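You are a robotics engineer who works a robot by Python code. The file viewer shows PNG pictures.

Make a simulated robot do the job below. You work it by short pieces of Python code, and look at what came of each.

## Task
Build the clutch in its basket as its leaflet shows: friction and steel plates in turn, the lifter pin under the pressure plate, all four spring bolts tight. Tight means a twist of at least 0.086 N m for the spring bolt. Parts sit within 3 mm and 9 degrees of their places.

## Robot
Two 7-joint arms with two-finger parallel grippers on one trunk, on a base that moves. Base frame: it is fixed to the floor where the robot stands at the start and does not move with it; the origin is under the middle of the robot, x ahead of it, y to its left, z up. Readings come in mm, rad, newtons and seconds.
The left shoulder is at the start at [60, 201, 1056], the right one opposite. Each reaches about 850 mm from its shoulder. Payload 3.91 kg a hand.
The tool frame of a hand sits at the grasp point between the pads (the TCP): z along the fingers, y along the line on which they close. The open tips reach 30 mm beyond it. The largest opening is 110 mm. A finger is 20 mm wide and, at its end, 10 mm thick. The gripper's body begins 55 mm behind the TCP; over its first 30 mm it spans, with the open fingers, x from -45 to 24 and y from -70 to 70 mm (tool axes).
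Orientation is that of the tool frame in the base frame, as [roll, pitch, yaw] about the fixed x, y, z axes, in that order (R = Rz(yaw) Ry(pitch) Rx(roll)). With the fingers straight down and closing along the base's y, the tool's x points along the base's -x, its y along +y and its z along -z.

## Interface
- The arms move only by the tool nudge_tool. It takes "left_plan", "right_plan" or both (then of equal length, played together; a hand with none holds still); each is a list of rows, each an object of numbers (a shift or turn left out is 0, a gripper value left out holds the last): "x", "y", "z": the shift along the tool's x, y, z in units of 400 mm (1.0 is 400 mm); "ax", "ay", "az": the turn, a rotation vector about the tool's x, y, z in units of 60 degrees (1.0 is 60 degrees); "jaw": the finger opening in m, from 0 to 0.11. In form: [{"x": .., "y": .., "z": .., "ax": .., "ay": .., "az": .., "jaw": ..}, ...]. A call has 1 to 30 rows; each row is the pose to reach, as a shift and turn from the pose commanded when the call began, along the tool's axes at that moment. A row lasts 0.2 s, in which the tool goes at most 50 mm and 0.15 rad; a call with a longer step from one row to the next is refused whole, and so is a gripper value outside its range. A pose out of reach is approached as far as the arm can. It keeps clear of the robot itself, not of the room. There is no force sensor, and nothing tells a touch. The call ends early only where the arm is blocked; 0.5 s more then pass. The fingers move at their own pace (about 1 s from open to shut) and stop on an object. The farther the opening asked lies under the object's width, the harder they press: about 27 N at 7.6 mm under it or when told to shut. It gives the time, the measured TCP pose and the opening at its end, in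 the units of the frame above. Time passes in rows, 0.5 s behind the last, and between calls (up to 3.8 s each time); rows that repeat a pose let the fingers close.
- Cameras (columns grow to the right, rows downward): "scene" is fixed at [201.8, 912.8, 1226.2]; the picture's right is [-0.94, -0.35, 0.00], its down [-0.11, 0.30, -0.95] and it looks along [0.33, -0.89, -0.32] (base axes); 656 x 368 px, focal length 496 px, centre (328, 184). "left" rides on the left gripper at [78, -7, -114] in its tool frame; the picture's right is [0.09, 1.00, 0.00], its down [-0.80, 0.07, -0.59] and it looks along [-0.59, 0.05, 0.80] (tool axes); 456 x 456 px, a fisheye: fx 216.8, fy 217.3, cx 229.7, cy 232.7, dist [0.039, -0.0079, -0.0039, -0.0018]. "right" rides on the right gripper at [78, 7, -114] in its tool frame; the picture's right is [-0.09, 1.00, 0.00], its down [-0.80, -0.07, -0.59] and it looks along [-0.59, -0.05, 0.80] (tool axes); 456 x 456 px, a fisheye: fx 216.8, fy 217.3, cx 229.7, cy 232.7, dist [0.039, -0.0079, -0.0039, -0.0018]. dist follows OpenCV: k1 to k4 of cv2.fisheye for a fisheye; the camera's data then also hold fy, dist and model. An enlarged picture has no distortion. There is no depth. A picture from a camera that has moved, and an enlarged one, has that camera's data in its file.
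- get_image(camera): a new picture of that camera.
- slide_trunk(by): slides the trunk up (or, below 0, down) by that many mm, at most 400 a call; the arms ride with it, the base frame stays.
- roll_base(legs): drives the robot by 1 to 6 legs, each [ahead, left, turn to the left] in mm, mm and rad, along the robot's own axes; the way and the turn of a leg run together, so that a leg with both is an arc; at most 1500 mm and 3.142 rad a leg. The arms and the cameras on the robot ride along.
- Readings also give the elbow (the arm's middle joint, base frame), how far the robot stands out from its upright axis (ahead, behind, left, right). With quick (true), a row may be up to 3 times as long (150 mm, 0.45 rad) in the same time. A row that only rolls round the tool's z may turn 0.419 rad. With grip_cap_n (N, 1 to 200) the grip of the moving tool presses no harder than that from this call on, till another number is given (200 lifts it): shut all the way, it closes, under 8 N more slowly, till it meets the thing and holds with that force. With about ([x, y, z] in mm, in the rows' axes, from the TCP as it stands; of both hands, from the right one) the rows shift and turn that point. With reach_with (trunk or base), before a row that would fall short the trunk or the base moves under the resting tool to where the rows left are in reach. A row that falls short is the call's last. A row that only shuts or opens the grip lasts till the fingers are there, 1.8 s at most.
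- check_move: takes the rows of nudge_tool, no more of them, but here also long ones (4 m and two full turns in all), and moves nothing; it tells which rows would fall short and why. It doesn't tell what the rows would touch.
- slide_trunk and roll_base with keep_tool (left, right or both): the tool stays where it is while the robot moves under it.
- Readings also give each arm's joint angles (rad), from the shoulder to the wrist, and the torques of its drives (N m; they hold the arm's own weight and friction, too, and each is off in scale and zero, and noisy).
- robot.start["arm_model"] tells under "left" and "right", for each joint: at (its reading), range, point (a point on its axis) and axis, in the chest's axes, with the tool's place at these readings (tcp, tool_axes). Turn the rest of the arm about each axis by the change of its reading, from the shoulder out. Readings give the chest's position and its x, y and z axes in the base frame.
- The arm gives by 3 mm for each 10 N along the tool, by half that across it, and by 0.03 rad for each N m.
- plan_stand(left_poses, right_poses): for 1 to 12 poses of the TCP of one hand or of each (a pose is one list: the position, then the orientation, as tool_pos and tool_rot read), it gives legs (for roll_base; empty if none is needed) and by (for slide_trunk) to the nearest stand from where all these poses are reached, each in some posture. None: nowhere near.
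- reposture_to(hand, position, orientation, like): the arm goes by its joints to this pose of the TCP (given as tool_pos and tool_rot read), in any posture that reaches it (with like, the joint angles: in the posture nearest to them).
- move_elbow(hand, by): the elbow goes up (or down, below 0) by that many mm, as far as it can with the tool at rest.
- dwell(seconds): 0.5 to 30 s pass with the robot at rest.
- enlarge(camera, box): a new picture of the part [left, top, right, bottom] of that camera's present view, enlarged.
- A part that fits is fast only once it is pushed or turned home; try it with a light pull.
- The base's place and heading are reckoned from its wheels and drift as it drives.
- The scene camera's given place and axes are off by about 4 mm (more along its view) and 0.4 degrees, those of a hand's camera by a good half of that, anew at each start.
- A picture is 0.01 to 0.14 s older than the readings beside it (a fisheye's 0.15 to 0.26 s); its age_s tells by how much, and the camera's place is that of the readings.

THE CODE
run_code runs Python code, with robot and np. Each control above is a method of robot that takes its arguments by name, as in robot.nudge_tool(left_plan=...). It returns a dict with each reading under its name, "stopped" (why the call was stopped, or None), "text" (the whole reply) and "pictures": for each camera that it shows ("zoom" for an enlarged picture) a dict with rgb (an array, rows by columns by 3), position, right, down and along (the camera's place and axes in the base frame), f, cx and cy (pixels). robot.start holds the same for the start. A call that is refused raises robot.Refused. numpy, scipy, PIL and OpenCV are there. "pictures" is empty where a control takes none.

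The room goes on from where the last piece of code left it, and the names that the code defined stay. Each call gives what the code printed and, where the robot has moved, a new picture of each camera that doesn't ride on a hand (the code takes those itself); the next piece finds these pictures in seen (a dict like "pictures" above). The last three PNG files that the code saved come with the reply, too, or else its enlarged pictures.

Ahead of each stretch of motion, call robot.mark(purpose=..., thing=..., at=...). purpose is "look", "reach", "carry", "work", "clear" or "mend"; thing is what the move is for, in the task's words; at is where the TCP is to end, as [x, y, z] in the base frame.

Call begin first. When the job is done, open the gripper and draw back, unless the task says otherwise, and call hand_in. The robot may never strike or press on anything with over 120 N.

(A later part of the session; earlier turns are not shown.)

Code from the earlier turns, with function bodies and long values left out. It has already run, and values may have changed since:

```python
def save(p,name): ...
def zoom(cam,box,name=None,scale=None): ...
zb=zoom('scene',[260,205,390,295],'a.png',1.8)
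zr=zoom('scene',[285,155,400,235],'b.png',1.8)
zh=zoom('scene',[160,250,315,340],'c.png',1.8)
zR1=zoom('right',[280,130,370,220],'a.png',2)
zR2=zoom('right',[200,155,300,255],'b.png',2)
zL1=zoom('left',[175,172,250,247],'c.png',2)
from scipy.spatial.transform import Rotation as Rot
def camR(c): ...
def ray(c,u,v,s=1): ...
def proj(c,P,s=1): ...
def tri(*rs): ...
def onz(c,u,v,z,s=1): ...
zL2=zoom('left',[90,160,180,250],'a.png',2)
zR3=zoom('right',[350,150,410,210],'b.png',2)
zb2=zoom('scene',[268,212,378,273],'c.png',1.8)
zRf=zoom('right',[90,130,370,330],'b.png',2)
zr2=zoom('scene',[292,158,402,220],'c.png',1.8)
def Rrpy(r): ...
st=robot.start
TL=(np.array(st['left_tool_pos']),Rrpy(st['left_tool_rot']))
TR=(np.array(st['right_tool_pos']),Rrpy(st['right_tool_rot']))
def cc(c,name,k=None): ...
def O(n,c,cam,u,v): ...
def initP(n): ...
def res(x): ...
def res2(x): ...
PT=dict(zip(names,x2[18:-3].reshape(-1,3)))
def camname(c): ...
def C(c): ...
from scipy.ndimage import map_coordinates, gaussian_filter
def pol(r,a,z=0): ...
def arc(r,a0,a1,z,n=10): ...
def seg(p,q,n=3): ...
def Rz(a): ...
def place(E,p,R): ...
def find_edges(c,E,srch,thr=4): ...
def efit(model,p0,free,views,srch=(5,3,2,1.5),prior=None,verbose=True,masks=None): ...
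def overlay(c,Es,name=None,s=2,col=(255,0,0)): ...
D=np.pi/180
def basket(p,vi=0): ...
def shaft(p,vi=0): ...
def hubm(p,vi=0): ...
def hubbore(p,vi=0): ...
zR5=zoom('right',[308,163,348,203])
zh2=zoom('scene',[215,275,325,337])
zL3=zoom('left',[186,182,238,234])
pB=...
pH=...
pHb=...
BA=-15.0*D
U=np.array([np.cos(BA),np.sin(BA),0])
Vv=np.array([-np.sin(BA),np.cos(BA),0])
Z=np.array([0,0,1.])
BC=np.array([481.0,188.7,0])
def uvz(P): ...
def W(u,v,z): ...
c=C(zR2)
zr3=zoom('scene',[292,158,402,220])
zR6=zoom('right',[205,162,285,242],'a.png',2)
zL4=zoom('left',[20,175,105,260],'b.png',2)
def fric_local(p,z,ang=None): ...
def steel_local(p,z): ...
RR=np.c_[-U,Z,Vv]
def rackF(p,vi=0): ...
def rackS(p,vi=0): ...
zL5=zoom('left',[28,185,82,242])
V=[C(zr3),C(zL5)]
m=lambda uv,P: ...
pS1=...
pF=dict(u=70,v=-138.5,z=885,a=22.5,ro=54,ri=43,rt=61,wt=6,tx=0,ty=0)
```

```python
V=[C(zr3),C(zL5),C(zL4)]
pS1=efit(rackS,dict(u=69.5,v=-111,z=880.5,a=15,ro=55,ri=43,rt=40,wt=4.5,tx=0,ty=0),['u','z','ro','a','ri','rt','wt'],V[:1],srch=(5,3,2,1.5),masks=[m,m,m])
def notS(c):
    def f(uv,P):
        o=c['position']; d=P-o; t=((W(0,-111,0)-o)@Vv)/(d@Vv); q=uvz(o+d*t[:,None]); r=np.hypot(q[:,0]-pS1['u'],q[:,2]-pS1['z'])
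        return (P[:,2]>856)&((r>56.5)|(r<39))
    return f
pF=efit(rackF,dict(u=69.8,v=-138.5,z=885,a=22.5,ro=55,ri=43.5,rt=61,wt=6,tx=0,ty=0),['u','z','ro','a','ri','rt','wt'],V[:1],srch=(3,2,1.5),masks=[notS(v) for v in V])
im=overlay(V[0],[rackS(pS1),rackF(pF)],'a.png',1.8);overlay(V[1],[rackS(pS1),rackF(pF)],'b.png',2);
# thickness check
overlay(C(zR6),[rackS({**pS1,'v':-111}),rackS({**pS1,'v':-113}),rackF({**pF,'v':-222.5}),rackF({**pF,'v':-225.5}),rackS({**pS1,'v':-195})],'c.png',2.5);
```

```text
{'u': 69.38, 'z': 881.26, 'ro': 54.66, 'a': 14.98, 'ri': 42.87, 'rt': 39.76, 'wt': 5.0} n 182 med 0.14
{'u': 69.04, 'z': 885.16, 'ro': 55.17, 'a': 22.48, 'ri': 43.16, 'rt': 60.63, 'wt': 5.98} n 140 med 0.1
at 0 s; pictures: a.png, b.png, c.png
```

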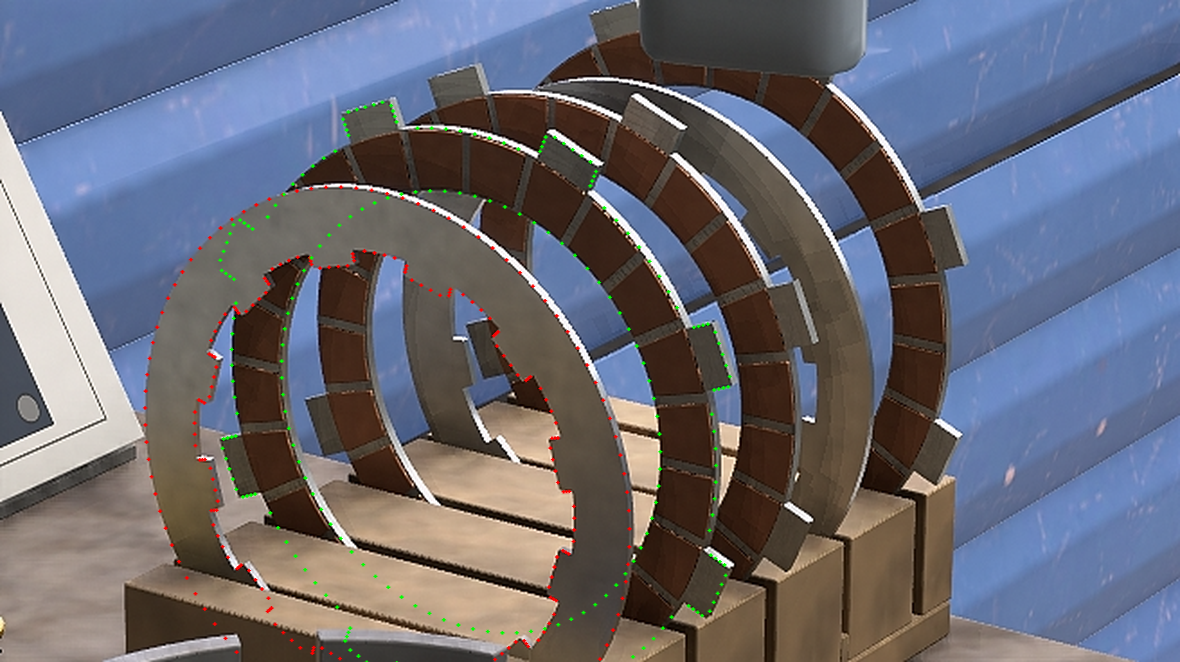

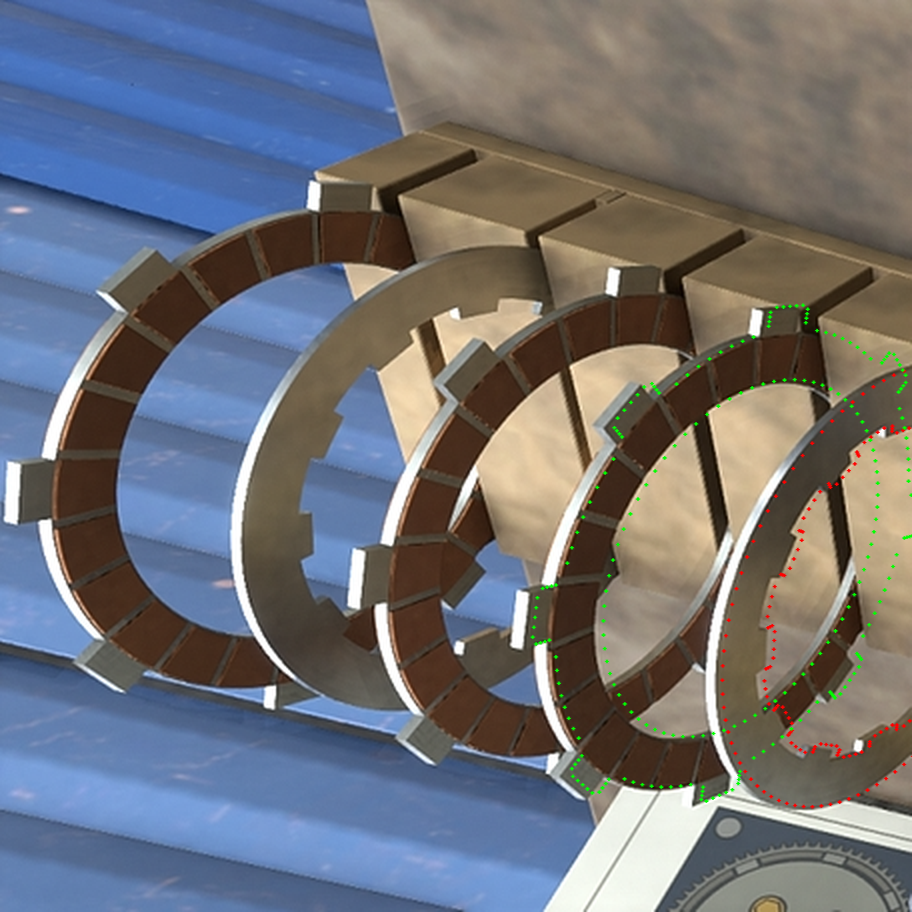

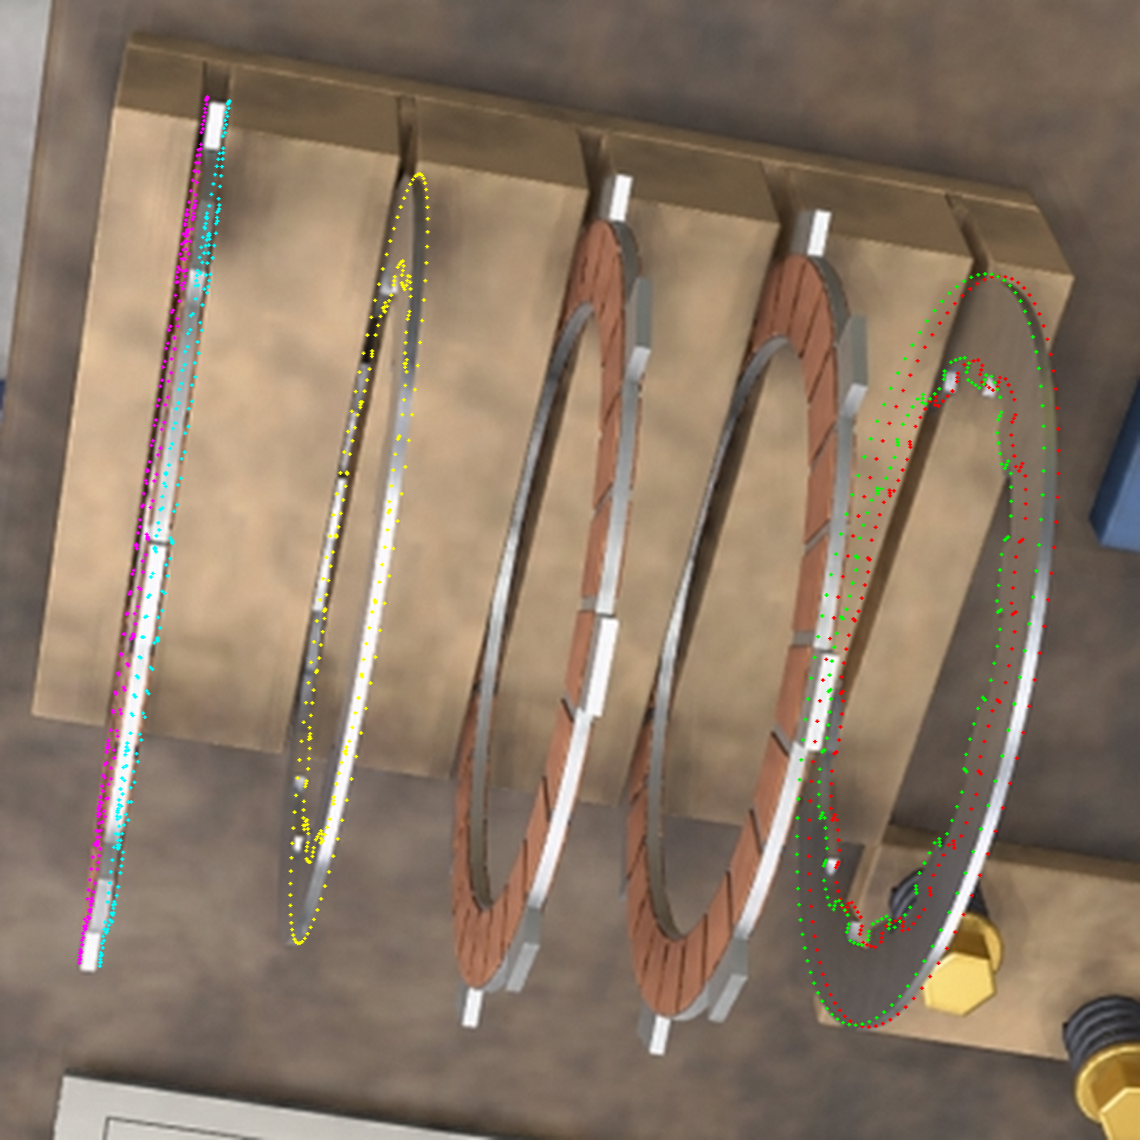

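```python
from scipy.spatial.transform import Slerp
def Rdown(yaw_deg): return Rz(yaw_deg*D)@np.diag([-1.,1,-1])
cmd={'left':[TL[0].copy(),TL[1].copy(),0.11],'right':[TR[0].copy(),TR[1].copy(),0.11]}
last=dict(st)
def meas(h,r=None):
    r=r or last; return np.array(r[h+'_tool_pos'],float),Rrpy(r[h+'_tool_rot'])
def wp(p=None,R=None,jaw=None,v=200,w=0.68,t=0): return dict(p=p,R=R,jaw=jaw,v=v,w=w,t=t)
def traj(h,wps,smooth=0.3,start=None):
    p,R,j=start or cmd[h]; T=[0];P=[np.array(p,float)];Q=[R];J=[j]
    for a in wps:
        p2=P[-1] if a['p'] is None else np.array(a['p'],float); R2=Q[-1] if a['R'] is None else a['R']; j2=J[-1] if a['jaw'] is None else a['jaw']
        dt=max(np.linalg.norm(p2-P[-1])/a['v'],Rot.from_matrix(Q[-1].T@R2).magnitude()/a['w'],a['t'],1e-3)
        T.append(T[-1]+dt);P.append(p2);Q.append(R2);J.append(j2)
    T=np.array(T);P=np.array(P);sl=Slerp(T,Rot.from_matrix(Q))
    n=max(1,int(np.ceil((T[-1]+smooth)/0.2-1e-6))); out=[]
    for k in range(1,n+1):
        t=(T[-1]+smooth)*k/n; ts=np.clip(t-np.linspace(0,smooth,9),0,T[-1])
        out.append((np.array([np.interp(ts,T,P[:,i]).mean() for i in range(3)]),sl(ts).mean().as_matrix(),float(np.interp(min(t,T[-1]),T,J))))
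    out[-1]=(P[-1],Q[-1],J[-1])
    return out
def torows(h,tr,start=None):
    p0,R0,_=start or cmd[h]; rows=[]
    for p,R,j in tr:
        d=R0.T@(p-p0)/400; a=Rot.from_matrix(R0.T@R).as_rotvec()/(np.pi/3)
        rows.append(dict(x=float(d[0]),y=float(d[1]),z=float(d[2]),ax=float(a[0]),ay=float(a[1]),az=float(a[2]),jaw=float(np.clip(j,0,.11))))
    return rows
def play(trs,quiet=False,**kw):
    global last
    n=max(len(t) for t in trs.values()); trs={h:t+[t[-1]]*(n-len(t)) for h,t in trs.items()}
    for i in range(0,n,30):
        r=robot.nudge_tool(**{h+'_plan':torows(h,t[i:i+30]) for h,t in trs.items()},**kw); last=r
        for h,t in trs.items():
            cmd[h]=list(t[i:i+30][-1]); p,R=meas(h)
            if not quiet or r['stopped']: print(h,'t',r['time_s'],'pos',p,'err',p-cmd[h][0],'rot err deg',Rot.from_matrix(R@cmd[h][1].T).as_rotvec()/D,'jaw',r[h+'_grip_width'],'q',np.array(r[h+'_joint angles']))
        if r['stopped']:
            print('STOPPED',r['text']); raise RuntimeError('stopped')
    return r
def go(h,*wps,smooth=0.3,**kw): return play({h:traj(h,wps,smooth)},**kw)
def grip(h,jaw,**kw): return play({h:[(cmd[h][0],cmd[h][1],jaw)]},**kw)
def check(h,poses):
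    r=robot.check_move(**{h+'_plan':torows(h,[(np.array(p,float),R,cmd[h][2]) for p,R in poses])}); print(r['text'])
def mark(purpose,thing,at): robot.mark(purpose=purpose,thing=thing,at=[float(round(a,1)) for a in at])
HUB=np.array([500.4,358.7,0])
check('left',[(HUB+[0,0,920],Rdown(5)),(HUB+[0,0,858],Rdown(5)),(HUB+[0,0,940],Rdown(5)),(W(0,0,940),Rdown(-15)),(W(0,0,895),Rdown(-15))])
Rside=np.c_[-U,Z,Vv]
check('right',[(W(69,-300,1000),Rside),(W(69,-290,934),Rside),(W(69,-250,934),Rside),(W(69,-250,990),Rside),(W(30,-100,1050),Rdown(-15)),(W(0,49,930),Rdown(7.5)),(W(0,49,910),Rdown(-37.5))])
```

```text
every row is in reach
every row is in reach
at 0 s; pictures: scene
```

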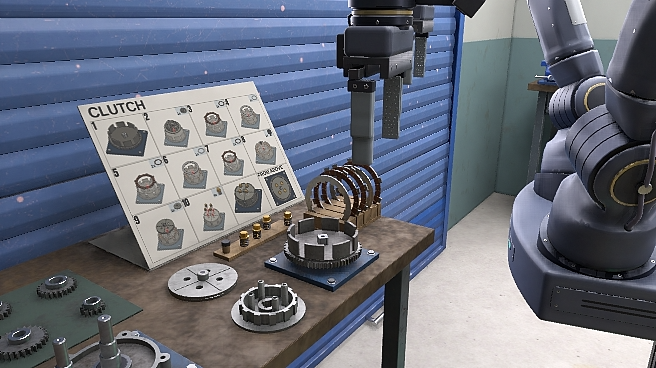

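```python
mark('reach','hub',HUB+[0,0,858.5])
go('left',wp(HUB+[0,0,960],Rdown(5),0.098),wp(HUB+[0,0,895],v=150))
def shot(cam,center,rad,name=None,scale=None):
    """enlarged, corrected picture round a 3D point"""
    g=robot.get_image(camera=cam)['pictures'][cam]; g['cam']=cam; gc=C(g)
    uv=proj(gc,center)[0]; d=np.linalg.norm(np.array(center)-gc['position']); rp=rad/d*g['f']
    H,Wd=g['rgb'].shape[:2]
    if cam=='scene': hw=max(rp,55); hh=hw*368/656
    else: hw=hh=max(rp,30)
    cx=np.clip(uv[0],hw,Wd-hw); cy=np.clip(uv[1],hh,H-hh)
    z=zoom(cam,[cx-hw,cy-hh,cx+hw,cy+hh],name,scale or (1.8 if cam=='scene' else 2)); z['cam']=cam
    if cam!='scene': z['tool']=meas(cam)
    o=C(z); o['raw']=z; return o
HUBD={k:pH[k] for k in ('hd','rt','wt','rd','rin','rf','hf','rph','hp','rp')}
c1=shot('left',HUB+[0,0,838],62)
p1=efit(hubm,{**pH},['x','y','z','a'],[c1],srch=(8,5,3,2))
overlay(c1,hubm(p1),'a.png',2)
c2=shot('scene',HUB+[0,0,850],90,'b.png')
```

```text
left t 3.0 pos [499.5 355.2 895.4] err [-0.9 -3.5  0.4] rot err deg [0.13 0.18 0.19] jaw 97.7 q [ 0.26  0.63 -0.04  1.54 -0.4   0.9   0.04]
{'x': 499.4, 'y': 358.49, 'z': 819.08, 'a': 4.76} n 314 med 0.3
at 3 s; pictures: scene, a.png, b.png
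```

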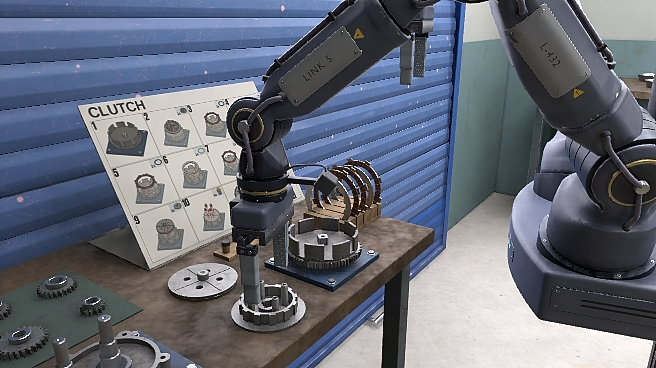

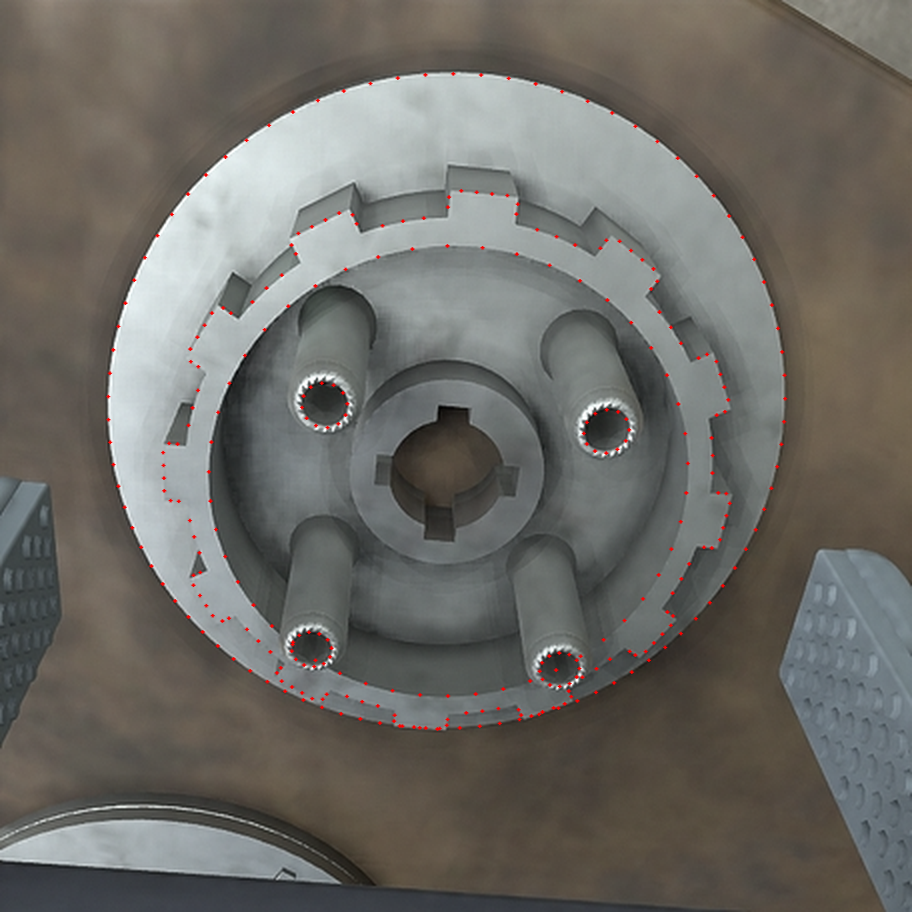

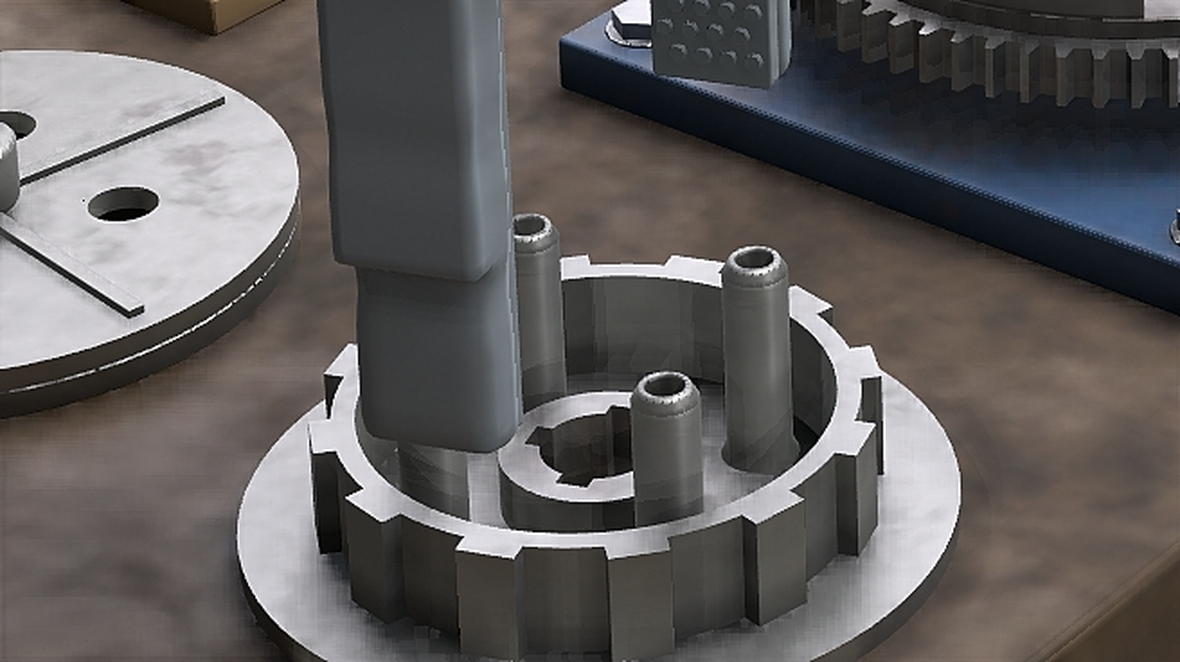

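```python
def anchor(h):
    p,R=meas(h); cmd[h][0]=p; cmd[h][1]=R
print(last['robot x, y, heading'],last['chest position'],last['left_joint torques'])
anchor('left')
HUB=np.array([500.1,358.6,0])
go('left',wp(HUB+[0,0,880],Rdown(4.9),v=80),wp(HUB+[0,0,859.5],v=80,jaw=0.095))
c1=shot('left',HUB+[0,0,838],62)
p1=efit(hubm,{**pH},['x','y','z','a'],[c1],srch=(8,5,3,2))
overlay(c1,hubm(p1),'a.png',2)
c2=shot('scene',HUB+[0,0,850],90,'b.png')
```

```text
[-2.5, 1.1, -0.004] [3.0, -0.1, 1055.6] [-7.42, -10.42, 2.74, -4.01, -0.13, 0.14, -0.04]
left t 4.1 pos [499.8 360.9 859.6] err [-0.3  2.3  0.1] rot err deg [ 0.11 -0.28 -0.17] jaw 95.0 q [ 0.28  0.7  -0.05  1.55 -0.41  0.81  0.04]
{'x': 499.11, 'y': 359.9, 'z': 815.83, 'a': 4.87} n 306 med 0.36
at 4 s; pictures: scene, a.png, b.png
```

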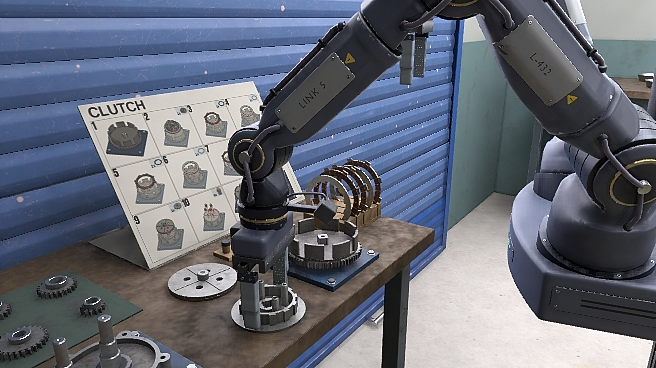

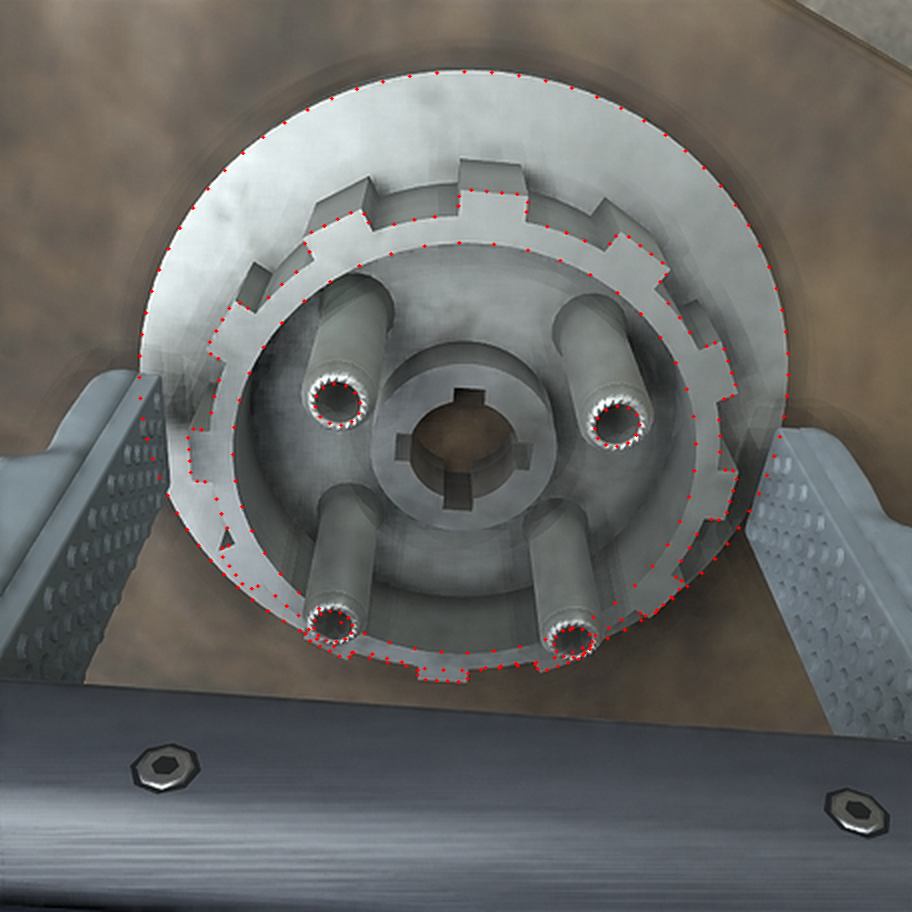

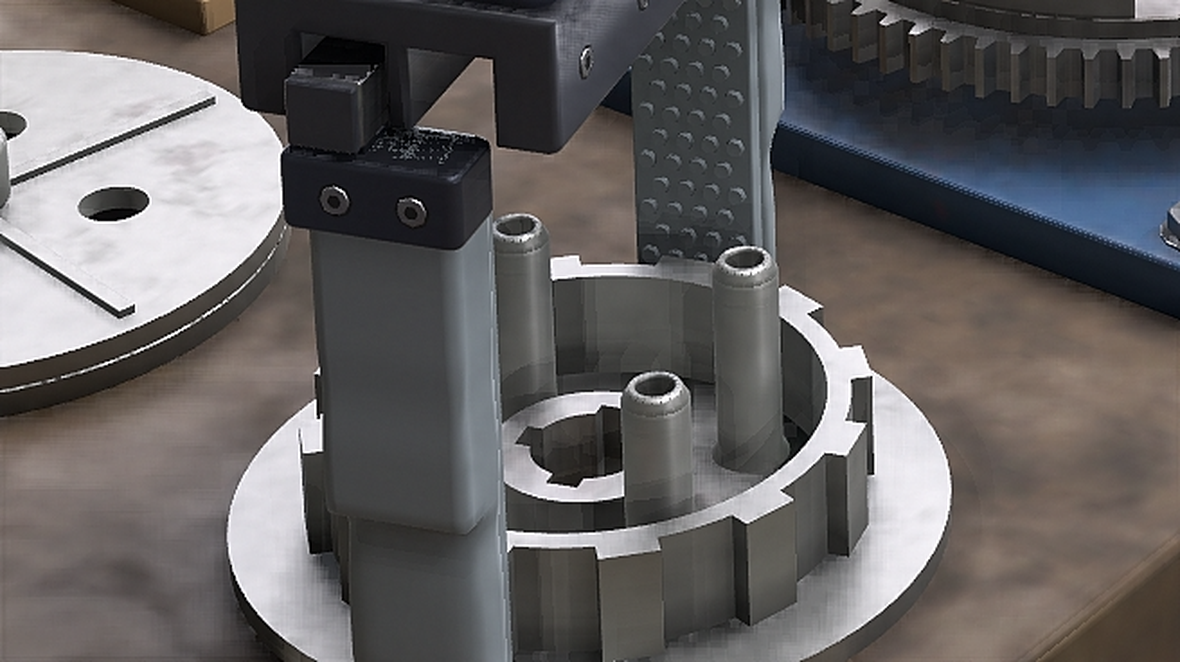

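```python
go('left',wp(cmd['left'][0]+[-0.3,-1,-1.5],jaw=0.087,t=0.2),smooth=0)
grip('left',0.074)
mark('carry','hub',W(0,0,896))
p0=cmd['left'][0].copy()
go('left',wp(p0+[0,0,50],v=120),wp(p0+[-3,-25,90],v=160),wp(W(0,20,950),Rdown(-15),v=180),wp(W(0,0,945),v=120),wp(W(0,0,929),v=80))
c1=shot('left',W(0,0,895),75,'a.png')
c2=shot('scene',W(0,0,890),90,'b.png')
c3=shot('right',W(0,0,890),80,'c.png')
print(last['left_joint torques'])
```

```text
left t 5.0 pos [497.9 359.  857.6] err [-1.9  1.4 -0.4] rot err deg [-0.12 -0.3  -0.23] jaw 87.1 q [ 0.29  0.7  -0.05  1.55 -0.41  0.81  0.03]
left t 5.8 pos [498.  359.4 857.7] err [-1.8  1.8 -0.3] rot err deg [-0.18 -0.3  -0.23] jaw 83.6 q [ 0.29  0.7  -0.05  1.55 -0.41  0.81  0.03]
left t 8.5 pos [481.4 190.9 928.7] err [ 0.4  2.2 -0.3] rot err deg [-0.01 -0.17 -0.22] jaw 83.6 q [-0.05  0.59  0.05  1.71 -0.48  0.93  0.14]
[-7.42, -9.36, 2.87, -4.23, -0.21, 0.01, -0.07]
at 8 s; pictures: scene, a.png, b.png, c.png
```

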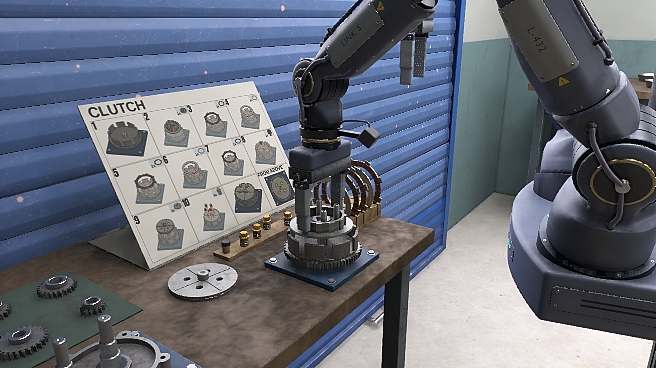

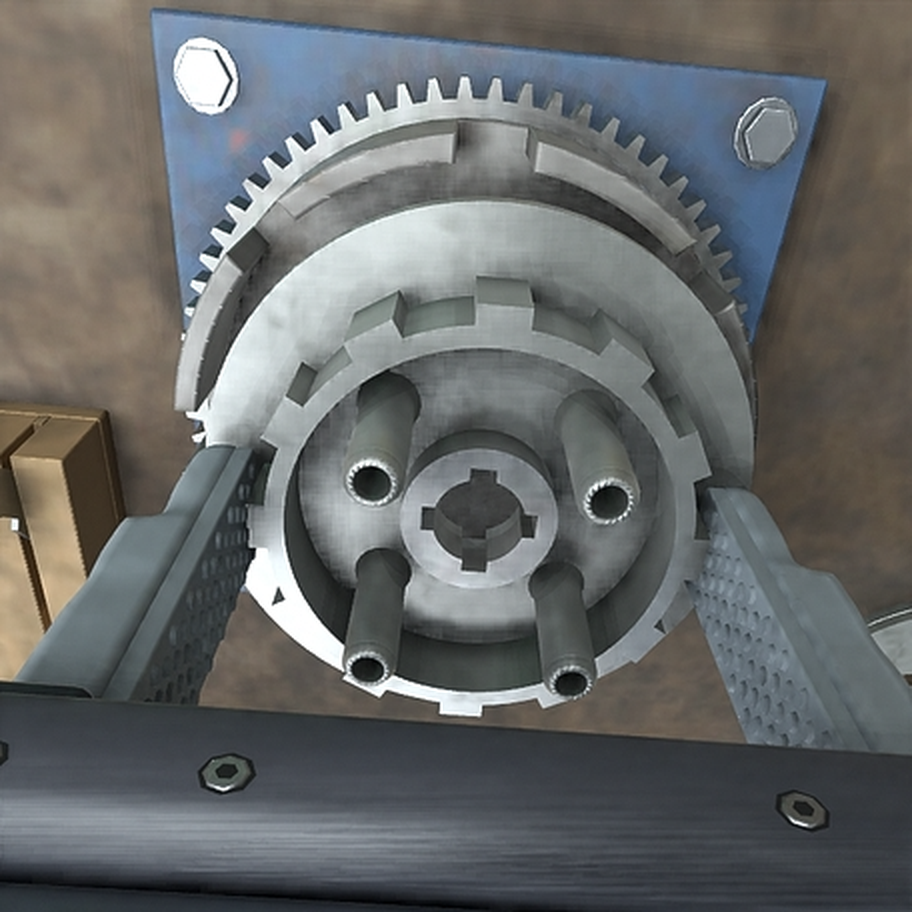

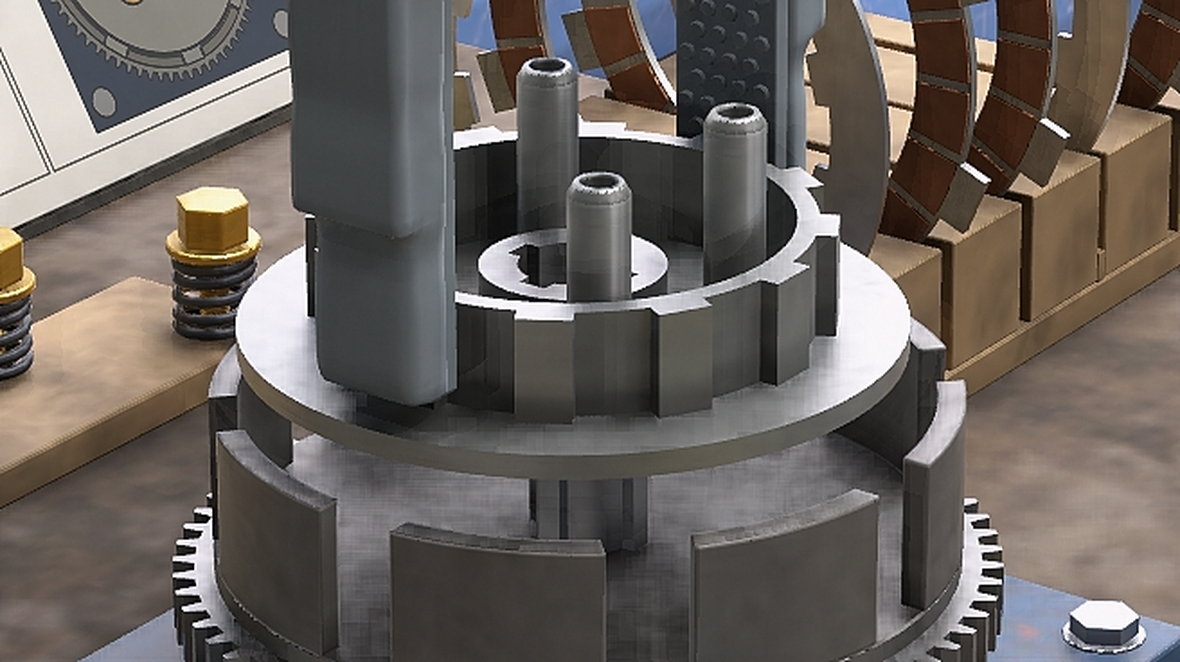

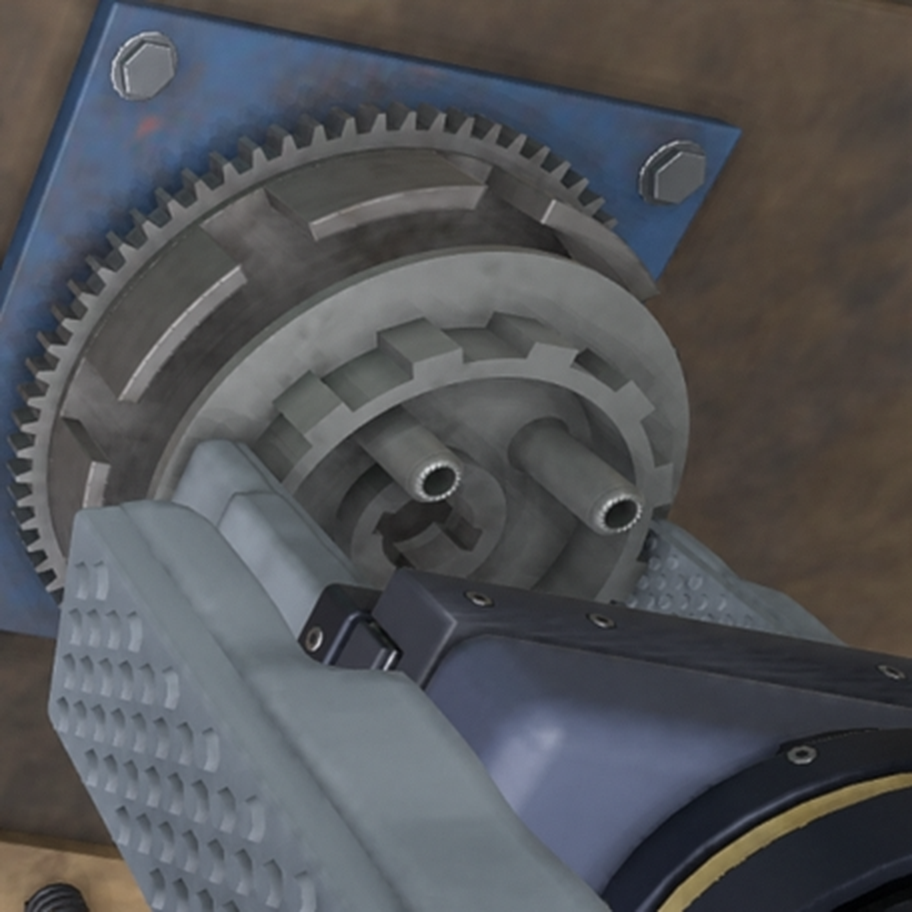

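```python
# ---- fixture model (basket rim, base plate, its bolts)
def plate_m(p,vi=0):
    h=p['h'];E=[]
    for k in range(4):
        R=Rz(k*np.pi/2)
        E.append(seg([h,-h+4,0],[h,-25,0],10)@R.T);E.append(seg([h,25,0],[h,h-4,0],10)@R.T)
    return place(np.concatenate(E),[p['x'],p['y'],p['z']],Rz(p['a']*D))
def hexes(p,vi=0):
    E=[]
    for k in range(4):
        c0=pol(p['r'],(45+90*k)*D)
        for j in range(6):
            a=(p['ha']+60*j)*D
            E.append(seg(pol(p['hr'],a),pol(p['hr'],a+60*D),3)+c0)
    return place(np.concatenate(E),[p['x'],p['y'],p['z']],Rz(p['a']*D))
V0=[C(zb),C(zR1),C(zL2)]
pP=efit(plate_m,dict(x=481.1,y=188.4,z=827.5,h=72.3,a=-15),['x','y','z','h','a'],V0,srch=(3,2,1.5))
best=[efit(hexes,dict(x=481,y=188.6,z=832.1,r=86.6,hr=4.8,ha=ha,a=-15),['x','y','z','r','hr','ha'],V0,srch=(2,1.5)) for ha in (0,30)]
overlay(V0[1],[plate_m(pP),hexes(best[0]),basket(pB)],'a.png',2);overlay(V0[0],[plate_m(pP),hexes(best[0]),basket(pB)],'b.png',1.8);
```

```text
{'x': 481.24, 'y': 188.77, 'z': 828.1, 'h': 71.71, 'a': -14.9} n 181 med 0.33
{'x': 481.08, 'y': 188.82, 'z': 832.41, 'r': 86.38, 'hr': 5.37, 'ha': 2.99} n 150 med 0.54
{'x': 481.2, 'y': 188.78, 'z': 832.32, 'r': 86.44, 'hr': 5.6, 'ha': 31.0} n 170 med 0.41
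at 8 s; pictures: a.png, b.png
```

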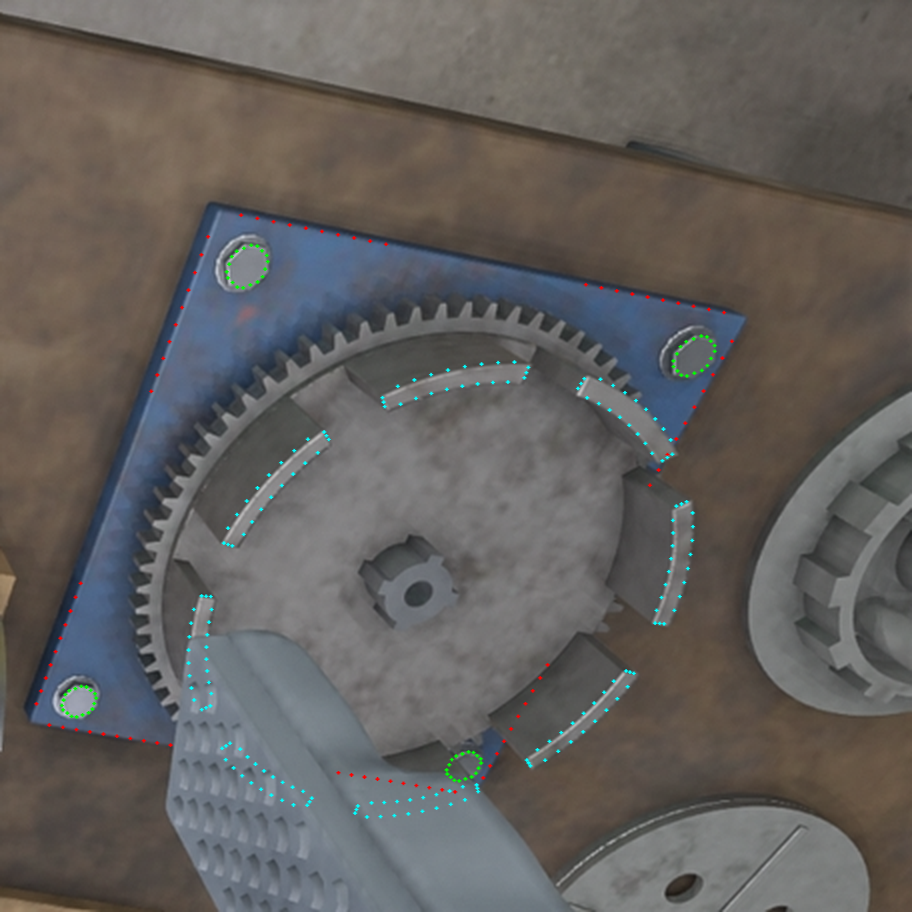

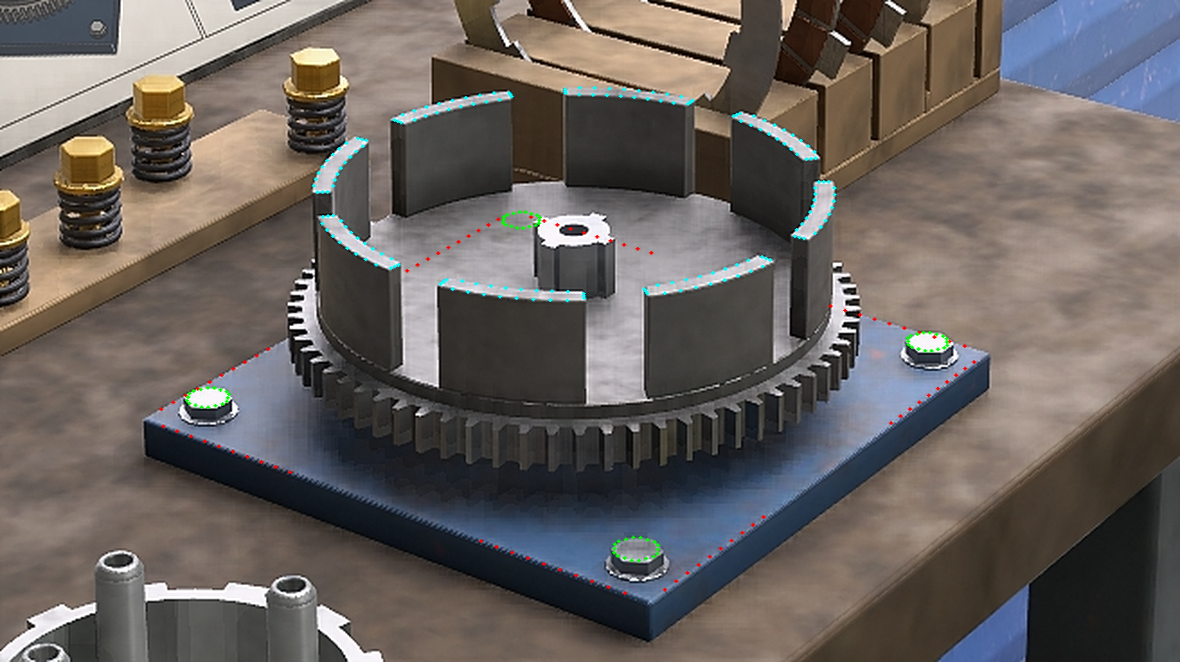

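```python
def sample(c,P):
    uv=proj(c,P)-.5; return map_coordinates(c['rgb'].astype(float).mean(2),[uv[:,1],uv[:,0]],order=1)
print(uvz(tri(ray(C(zb2),*(170,372),1.8),ray(C(zb2),*(171,372),1.8))[0]) if 0 else '')
for c,a0,a1 in ((c1,125,205),(C(zR1),150,250),(C(zb2),70,150)):
    for zz,rr in ((850,65),):
        a=np.linspace(a0,a1,800)*D; g=sample(c,BC+pol(rr,a,zz)); g-=g.mean()
        Ns=np.arange(50,90); F=np.array([(g*np.exp(1j*N*a)).sum() for N in Ns]); N=Ns[abs(F).argmax()]
        print(N,np.angle(F[abs(F).argmax()])/N/D)
print(np.hypot(*uvz(onz(C(zb2),170,385,850,1.8))[:2]),np.hypot(*uvz(onz(C(zb2),597,557,850,1.8))[:2]),np.hypot(*uvz(onz(C(zb2),1006,378,850,1.8))[:2]))
```

```text
68 -0.4292104351271188
67 -2.3353506697384008
67 -0.4989674699149321
67.2175210672003 64.76925374105981 67.5233100862876
at 8 s; pictures: none, as the robot has not moved
```

```python
def gear(p,vi=0):
    E=[];N=int(p['N'])
    for k in range(N):
        R=Rz(p['a']*D+2*np.pi*k/N)
        for sg in(1,-1): E.append(seg([p['r0']+.3,sg*p['w0'],0],[p['r1']-.3,sg*p['w1'],0],2)@R.T)
        E.append(seg([p['r1'],-.3,0],[p['r1'],.3,0],1)@R.T)
        E.append(arc(p['r0'],p['a']*D+2*np.pi*(k+.45)/N,p['a']*D+2*np.pi*(k+.55)/N,0,1))
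    return np.concatenate(E)+[p['x'],p['y'],p['z']]
def facing(c,lim=0.1):
    d=(c['position']-BC)[:2]; d=d/np.linalg.norm(d)
    return lambda uv,P:((P-BC)[:,:2]@d)/66>lim
Vg=[C(zb2),C(zR1),C(zL2)]
sc=[]
for N in range(64,72):
  for zz in (848,849,850,851):
    for a in np.arange(0,360/N,0.25):
        t=0
        for c in Vg[1:]:
            ang=a*D+2*np.pi*np.arange(N)/N; P=BC+pol(65.5,ang,zz); Q=BC+pol(65.5,ang+np.pi/N,zz); ok=facing(c,0.5)(0,P)
            t+=(sample(c,P[ok])-sample(c,Q[ok])).mean()
        sc.append((t,N,zz,a))
sc.sort(reverse=True); print(sc[:6])
_,N,zz,a=sc[0]
pG=efit(gear,dict(N=N,a=a,x=481,y=188.7,z=zz,r0=63.3,r1=67.3,w0=1.9,w1=.6),['x','y','z','a','r0','r1','w0','w1'],Vg,srch=(2,1.5,1.2),masks=[facing(c,0.2) for c in Vg])
overlay(Vg[2],gear(pG),'a.png',2);overlay(Vg[0],gear(pG),'b.png',1.8);
```

```text
[(np.float64(143.17022823235914), 68, 850, np.float64(1.25)), (np.float64(143.02001397650992), 68, 850, np.float64(1.0)), (np.float64(142.2817976640922), 68, 851, np.float64(1.25)), (np.float64(142.2425380744302), 68, 851, np.float64(0.75)), (np.float64(140.96942655522105), 68, 851, np.float64(1.0)), (np.float64(139.69518646278812), 68, 851, np.float64(1.5))]
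{'x': 480.99, 'y': 189.09, 'z': 850.47, 'a': 1.09, 'r0': 63.48, 'r1': 67.0, 'w0': 1.54, 'w1': 0.87} n 426 med 0.25
at 8 s; pictures: a.png, b.png
```

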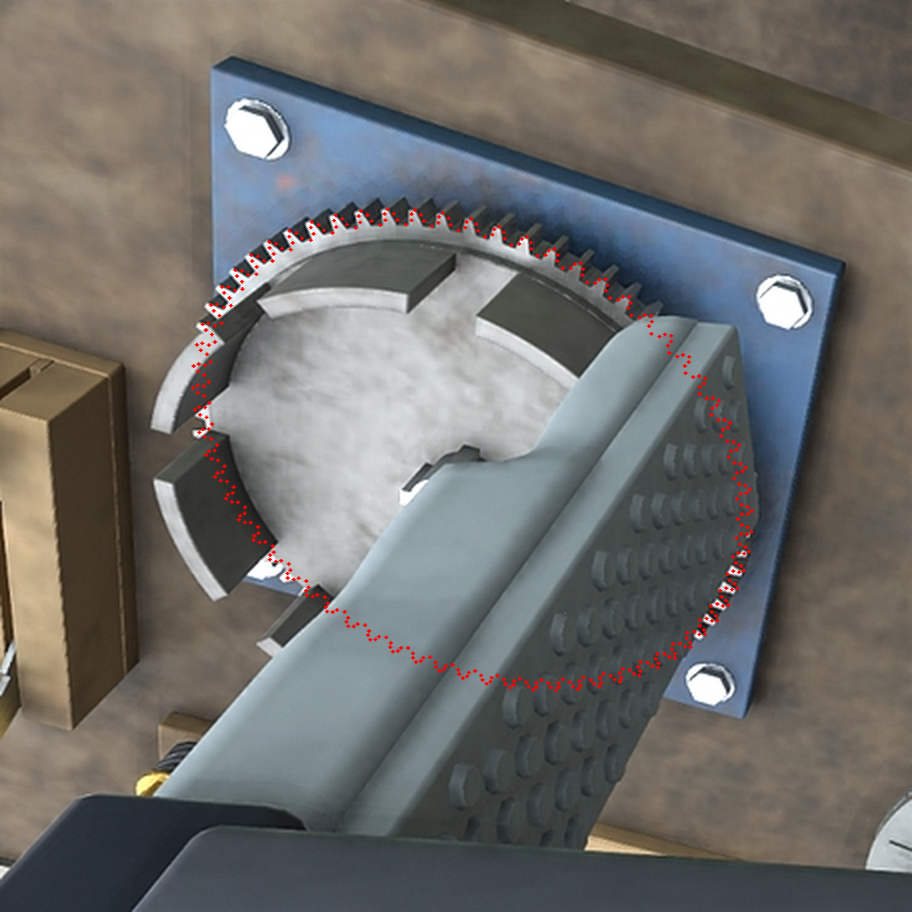

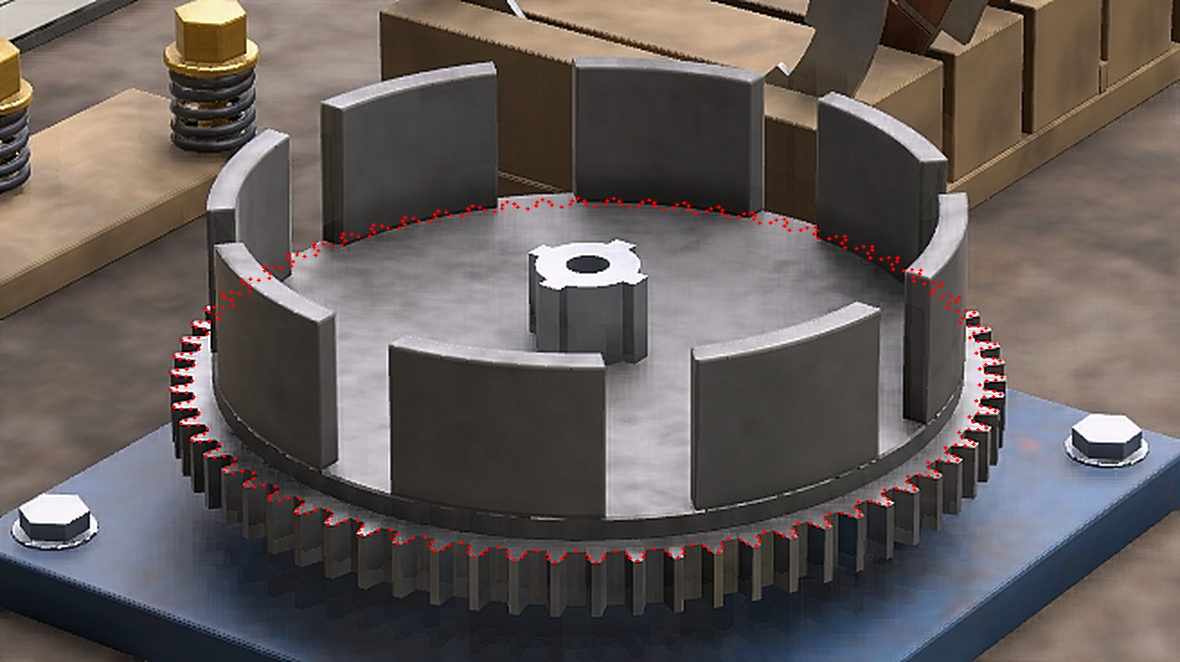

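```python
BC=np.array([481.05,188.85,0])
for p in (pB,pG,pP): p['x'],p['y']=BC[:2]
pB=efit(basket,pB,['z','ri','ro','a','hs'],[C(zb2),C(zR1),C(zL2)],srch=(2,1.5))
pG=efit(gear,pG,['z','a'],Vg,srch=(1.5,),masks=[facing(c,0.2) for c in Vg])
def occ_disc(cen,R,r0,r1):
    def f(o,P):
        a=(o-cen)@R; b=(P-cen)@R; t=a[2]/(a[2]-b[:,2]+1e-12); q=a+(b-a)*t[:,None]; r=np.hypot(q[:,0],q[:,1])
        return (t>0)&(t<0.998)&(r>=r0)&(r<=r1)
    return f
def occ_box(cen,R,lo,hi):
    lo=np.array(lo,float);hi=np.array(hi,float)
    def f(o,P):
        a=(o-cen)@R; d=(P-cen)@R-a; d=np.where(abs(d)<1e-9,1e-9,d)
        t1=(lo-a)/d;t2=(hi-a)/d; tn=np.minimum(t1,t2).max(1);tf=np.maximum(t1,t2).min(1)
        return (tn<tf)&(tf>0)&(tn<1)
    return f
def occ_cyl(cen,R,r,z0,z1,n=8):
    fs=[occ_disc(cen+R[:,2]*z,R,0,r) for z in np.linspace(z0,z1,n)]
    return lambda o,P:np.any([f(o,P) for f in fs],0)
def occ_hand(h,T=None,w=None,m=1.5):
    p,R=T or meas(h); w=(last[h+'_grip_width'] if w is None else w)/2
    return [occ_box(p,R,[-10-m,w-m,-60],[10+m,w+10+m,30+m]),occ_box(p,R,[-10-m,-w-10-m,-60],[10+m,-w+m,30+m]),
            occ_box(p,R,[-10-m,w,-60],[10+m,w+16+m,4]),occ_box(p,R,[-10-m,-w-16-m,-60],[10+m,-w,4]),
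            occ_box(p,R,[-28,-68,-112],[26,68,-53]),occ_box(p,R,[-45,-40,-260],[40,40,-112])]
I3=np.eye(3)
def vis(c,occ):
    return lambda uv,P: ~np.any([f(c['position'],P) for f in occ]+[np.zeros(len(P),bool)],0)
FIX=[basket(pB),gear(pG),plate_m(pP)]
FIXE=np.concatenate(FIX)
selfocc=[occ_cyl(BC,I3,61.2,851,878.5,12),occ_cyl(BC,I3,67.5,841,849.5,4)]
def register(c,occ=(),srch=(10,6,4,2.5,1.5),verbose=True,sp=2.0,sr=0.3):
    piv=BC+[0,0,865]
    vm=vis(c,list(occ))(0,FIXE[:,0]); vm[len(FIX[0]):]&=vis(c,selfocc)(0,FIXE[len(FIX[0]):,0])
    E=FIXE[vm]; isg=(np.arange(len(FIXE))[vm]>=len(FIX[0]))&(np.arange(len(FIXE))[vm]<len(FIX[0])+len(FIX[1]))
    def mk(E):
        return lambda p,vi=0:(E-piv)@Rot.from_rotvec(np.array([p['a'],p['b'],p['g']])*D).as_matrix().T+piv+[p['x'],p['y'],p['z']]
    p0=dict(x=0,y=0,z=0,a=0,b=0,g=0); pr=dict(x=sp,y=sp,z=sp,a=sr,b=sr,g=sr)
    # coarse: search over image shifts for the strongest edges
    im=c.setdefault('_g',gaussian_filter(c['rgb'].astype(float),(0.6,0.6,0))); g=gaussian_filter(im,(1,1,0))
    gy,gx=np.gradient(g,axis=(0,1)); a=proj(c,E[:,0]);t=proj(c,E[:,1])-a;t/=np.linalg.norm(t,axis=1)[:,None];H,Wd=im.shape[:2]
    ins=(a[:,0]>12)&(a[:,0]<Wd-12)&(a[:,1]>12)&(a[:,1]<H-12); a=a[ins];t=t[ins]; bs=(-1,0,0); S=int(srch[0])+1
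    for du in range(-S,S+1):
        for dv in range(-S,S+1):
            i=(a[:,1]+dv).astype(int);j=(a[:,0]+du).astype(int); v=np.minimum(np.linalg.norm(-gx[i,j]*t[:,1:]+gy[i,j]*t[:,:1],axis=1),20).sum()
            if v>bs[0]: bs=(v,du,dv)
    dd=(piv-c['position'])@c['along']/c['f']*(bs[1]*c['right']+bs[2]*c['down']); p0.update(x=dd[0],y=dd[1],z=dd[2])
    p=efit(mk(E),p0,list(p0),[c],srch=(3,2.5,2,1.5,1.5),prior=pr,verbose=verbose)
    R=Rot.from_rotvec(np.array([p['a'],p['b'],p['g']])*D).as_matrix(); t=np.array([p['x'],p['y'],p['z']])
    d=dict(c); d['position']=R.T@(c['position']-piv-t)+piv; d['right'],d['down'],d['along']=(R.T@camR(c)).T; d['E']=E
    if 'tool' in c: d['tool']=(R.T@(c['tool'][0]-piv-t)+piv,R.T@c['tool'][1])
    return d
hz=np.array([*BC[:2],886.5])
occH=[occ_disc(hz+[0,0,z],I3,0,56) for z in(0,5)]+[occ_cyl(hz,I3,44,5,22,4)]+occ_hand('left')+occ_hand('right')
r1,r2,r3=[register(c,occH) for c in (c1,c2,c3)]
def hubmask(c,p):
    cen=np.array([p['x'],p['y'],p['z']]); oc=occ_hand('left')+occ_hand('right')+[occ_cyl(cen,I3,43,6,19.5,6)]
    oc+=[occ_cyl(cen+pol(26,(p['a']+45+90*k)*D),I3,5.8,22,36,8) for k in range(4)]
    return vis(c,oc)
ph={**pH,'x':481.5,'y':189.5,'z':886.5,'a':-15,'tx':0,'ty':0}
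VV=[r1,r2,r3]
ph=efit(hubm,ph,['x','y','z','a','tx','ty'],VV,srch=(10,7,5,3,2,1.5),masks=[hubmask(c,ph) for c in VV])
for c in VV: efit(hubm,ph,['x','y','a'],[c],srch=(3,2,1.5),masks=[hubmask(c,ph)])
for c,n in zip(VV,'abc'): overlay(c,[hubm(ph)[hubmask(c,ph)(0,hubm(ph)[:,0])],c['E']],n+'.png',2 if n!='b' else 1.8)
print(r1['tool'][0],Rot.from_matrix(r1['tool'][1]@cmd['left'][1].T).as_rotvec()/D)
```

```text
{'z': 879.49, 'ri': 56.08, 'ro': 60.4, 'a': 29.89, 'hs': 6.6} n 373 med 0.42
{'z': 850.38, 'a': 1.07} n 490 med 0.36
{'x': 0.18, 'y': 1.41, 'z': 0.21, 'a': -0.36, 'b': 0.23, 'g': -0.47} n 254 med 0.17
{'x': -1.77, 'y': 3.64, 'z': 1.88, 'a': -0.07, 'b': -0.14, 'g': -0.03} n 227 med 0.21
{'x': -0.22, 'y': -0.21, 'z': -0.09, 'a': 0.14, 'b': -0.22, 'g': -0.17} n 289 med 0.17
{'x': 482.59, 'y': 191.04, 'z': 888.2, 'a': -14.87, 'tx': 0.36, 'ty': 0.44} n 490 med 0.39
{'x': 482.48, 'y': 190.99, 'a': -14.65} n 189 med 0.22
{'x': 482.68, 'y': 191.2, 'a': -14.76} n 171 med 0.33
{'x': 482.74, 'y': 191.15, 'a': -15.05} n 137 med 0.32
[480.97 189.09 928.5 ] [ 0.35 -0.4   0.25]
at 8 s; pictures: a.png, b.png, c.png
```

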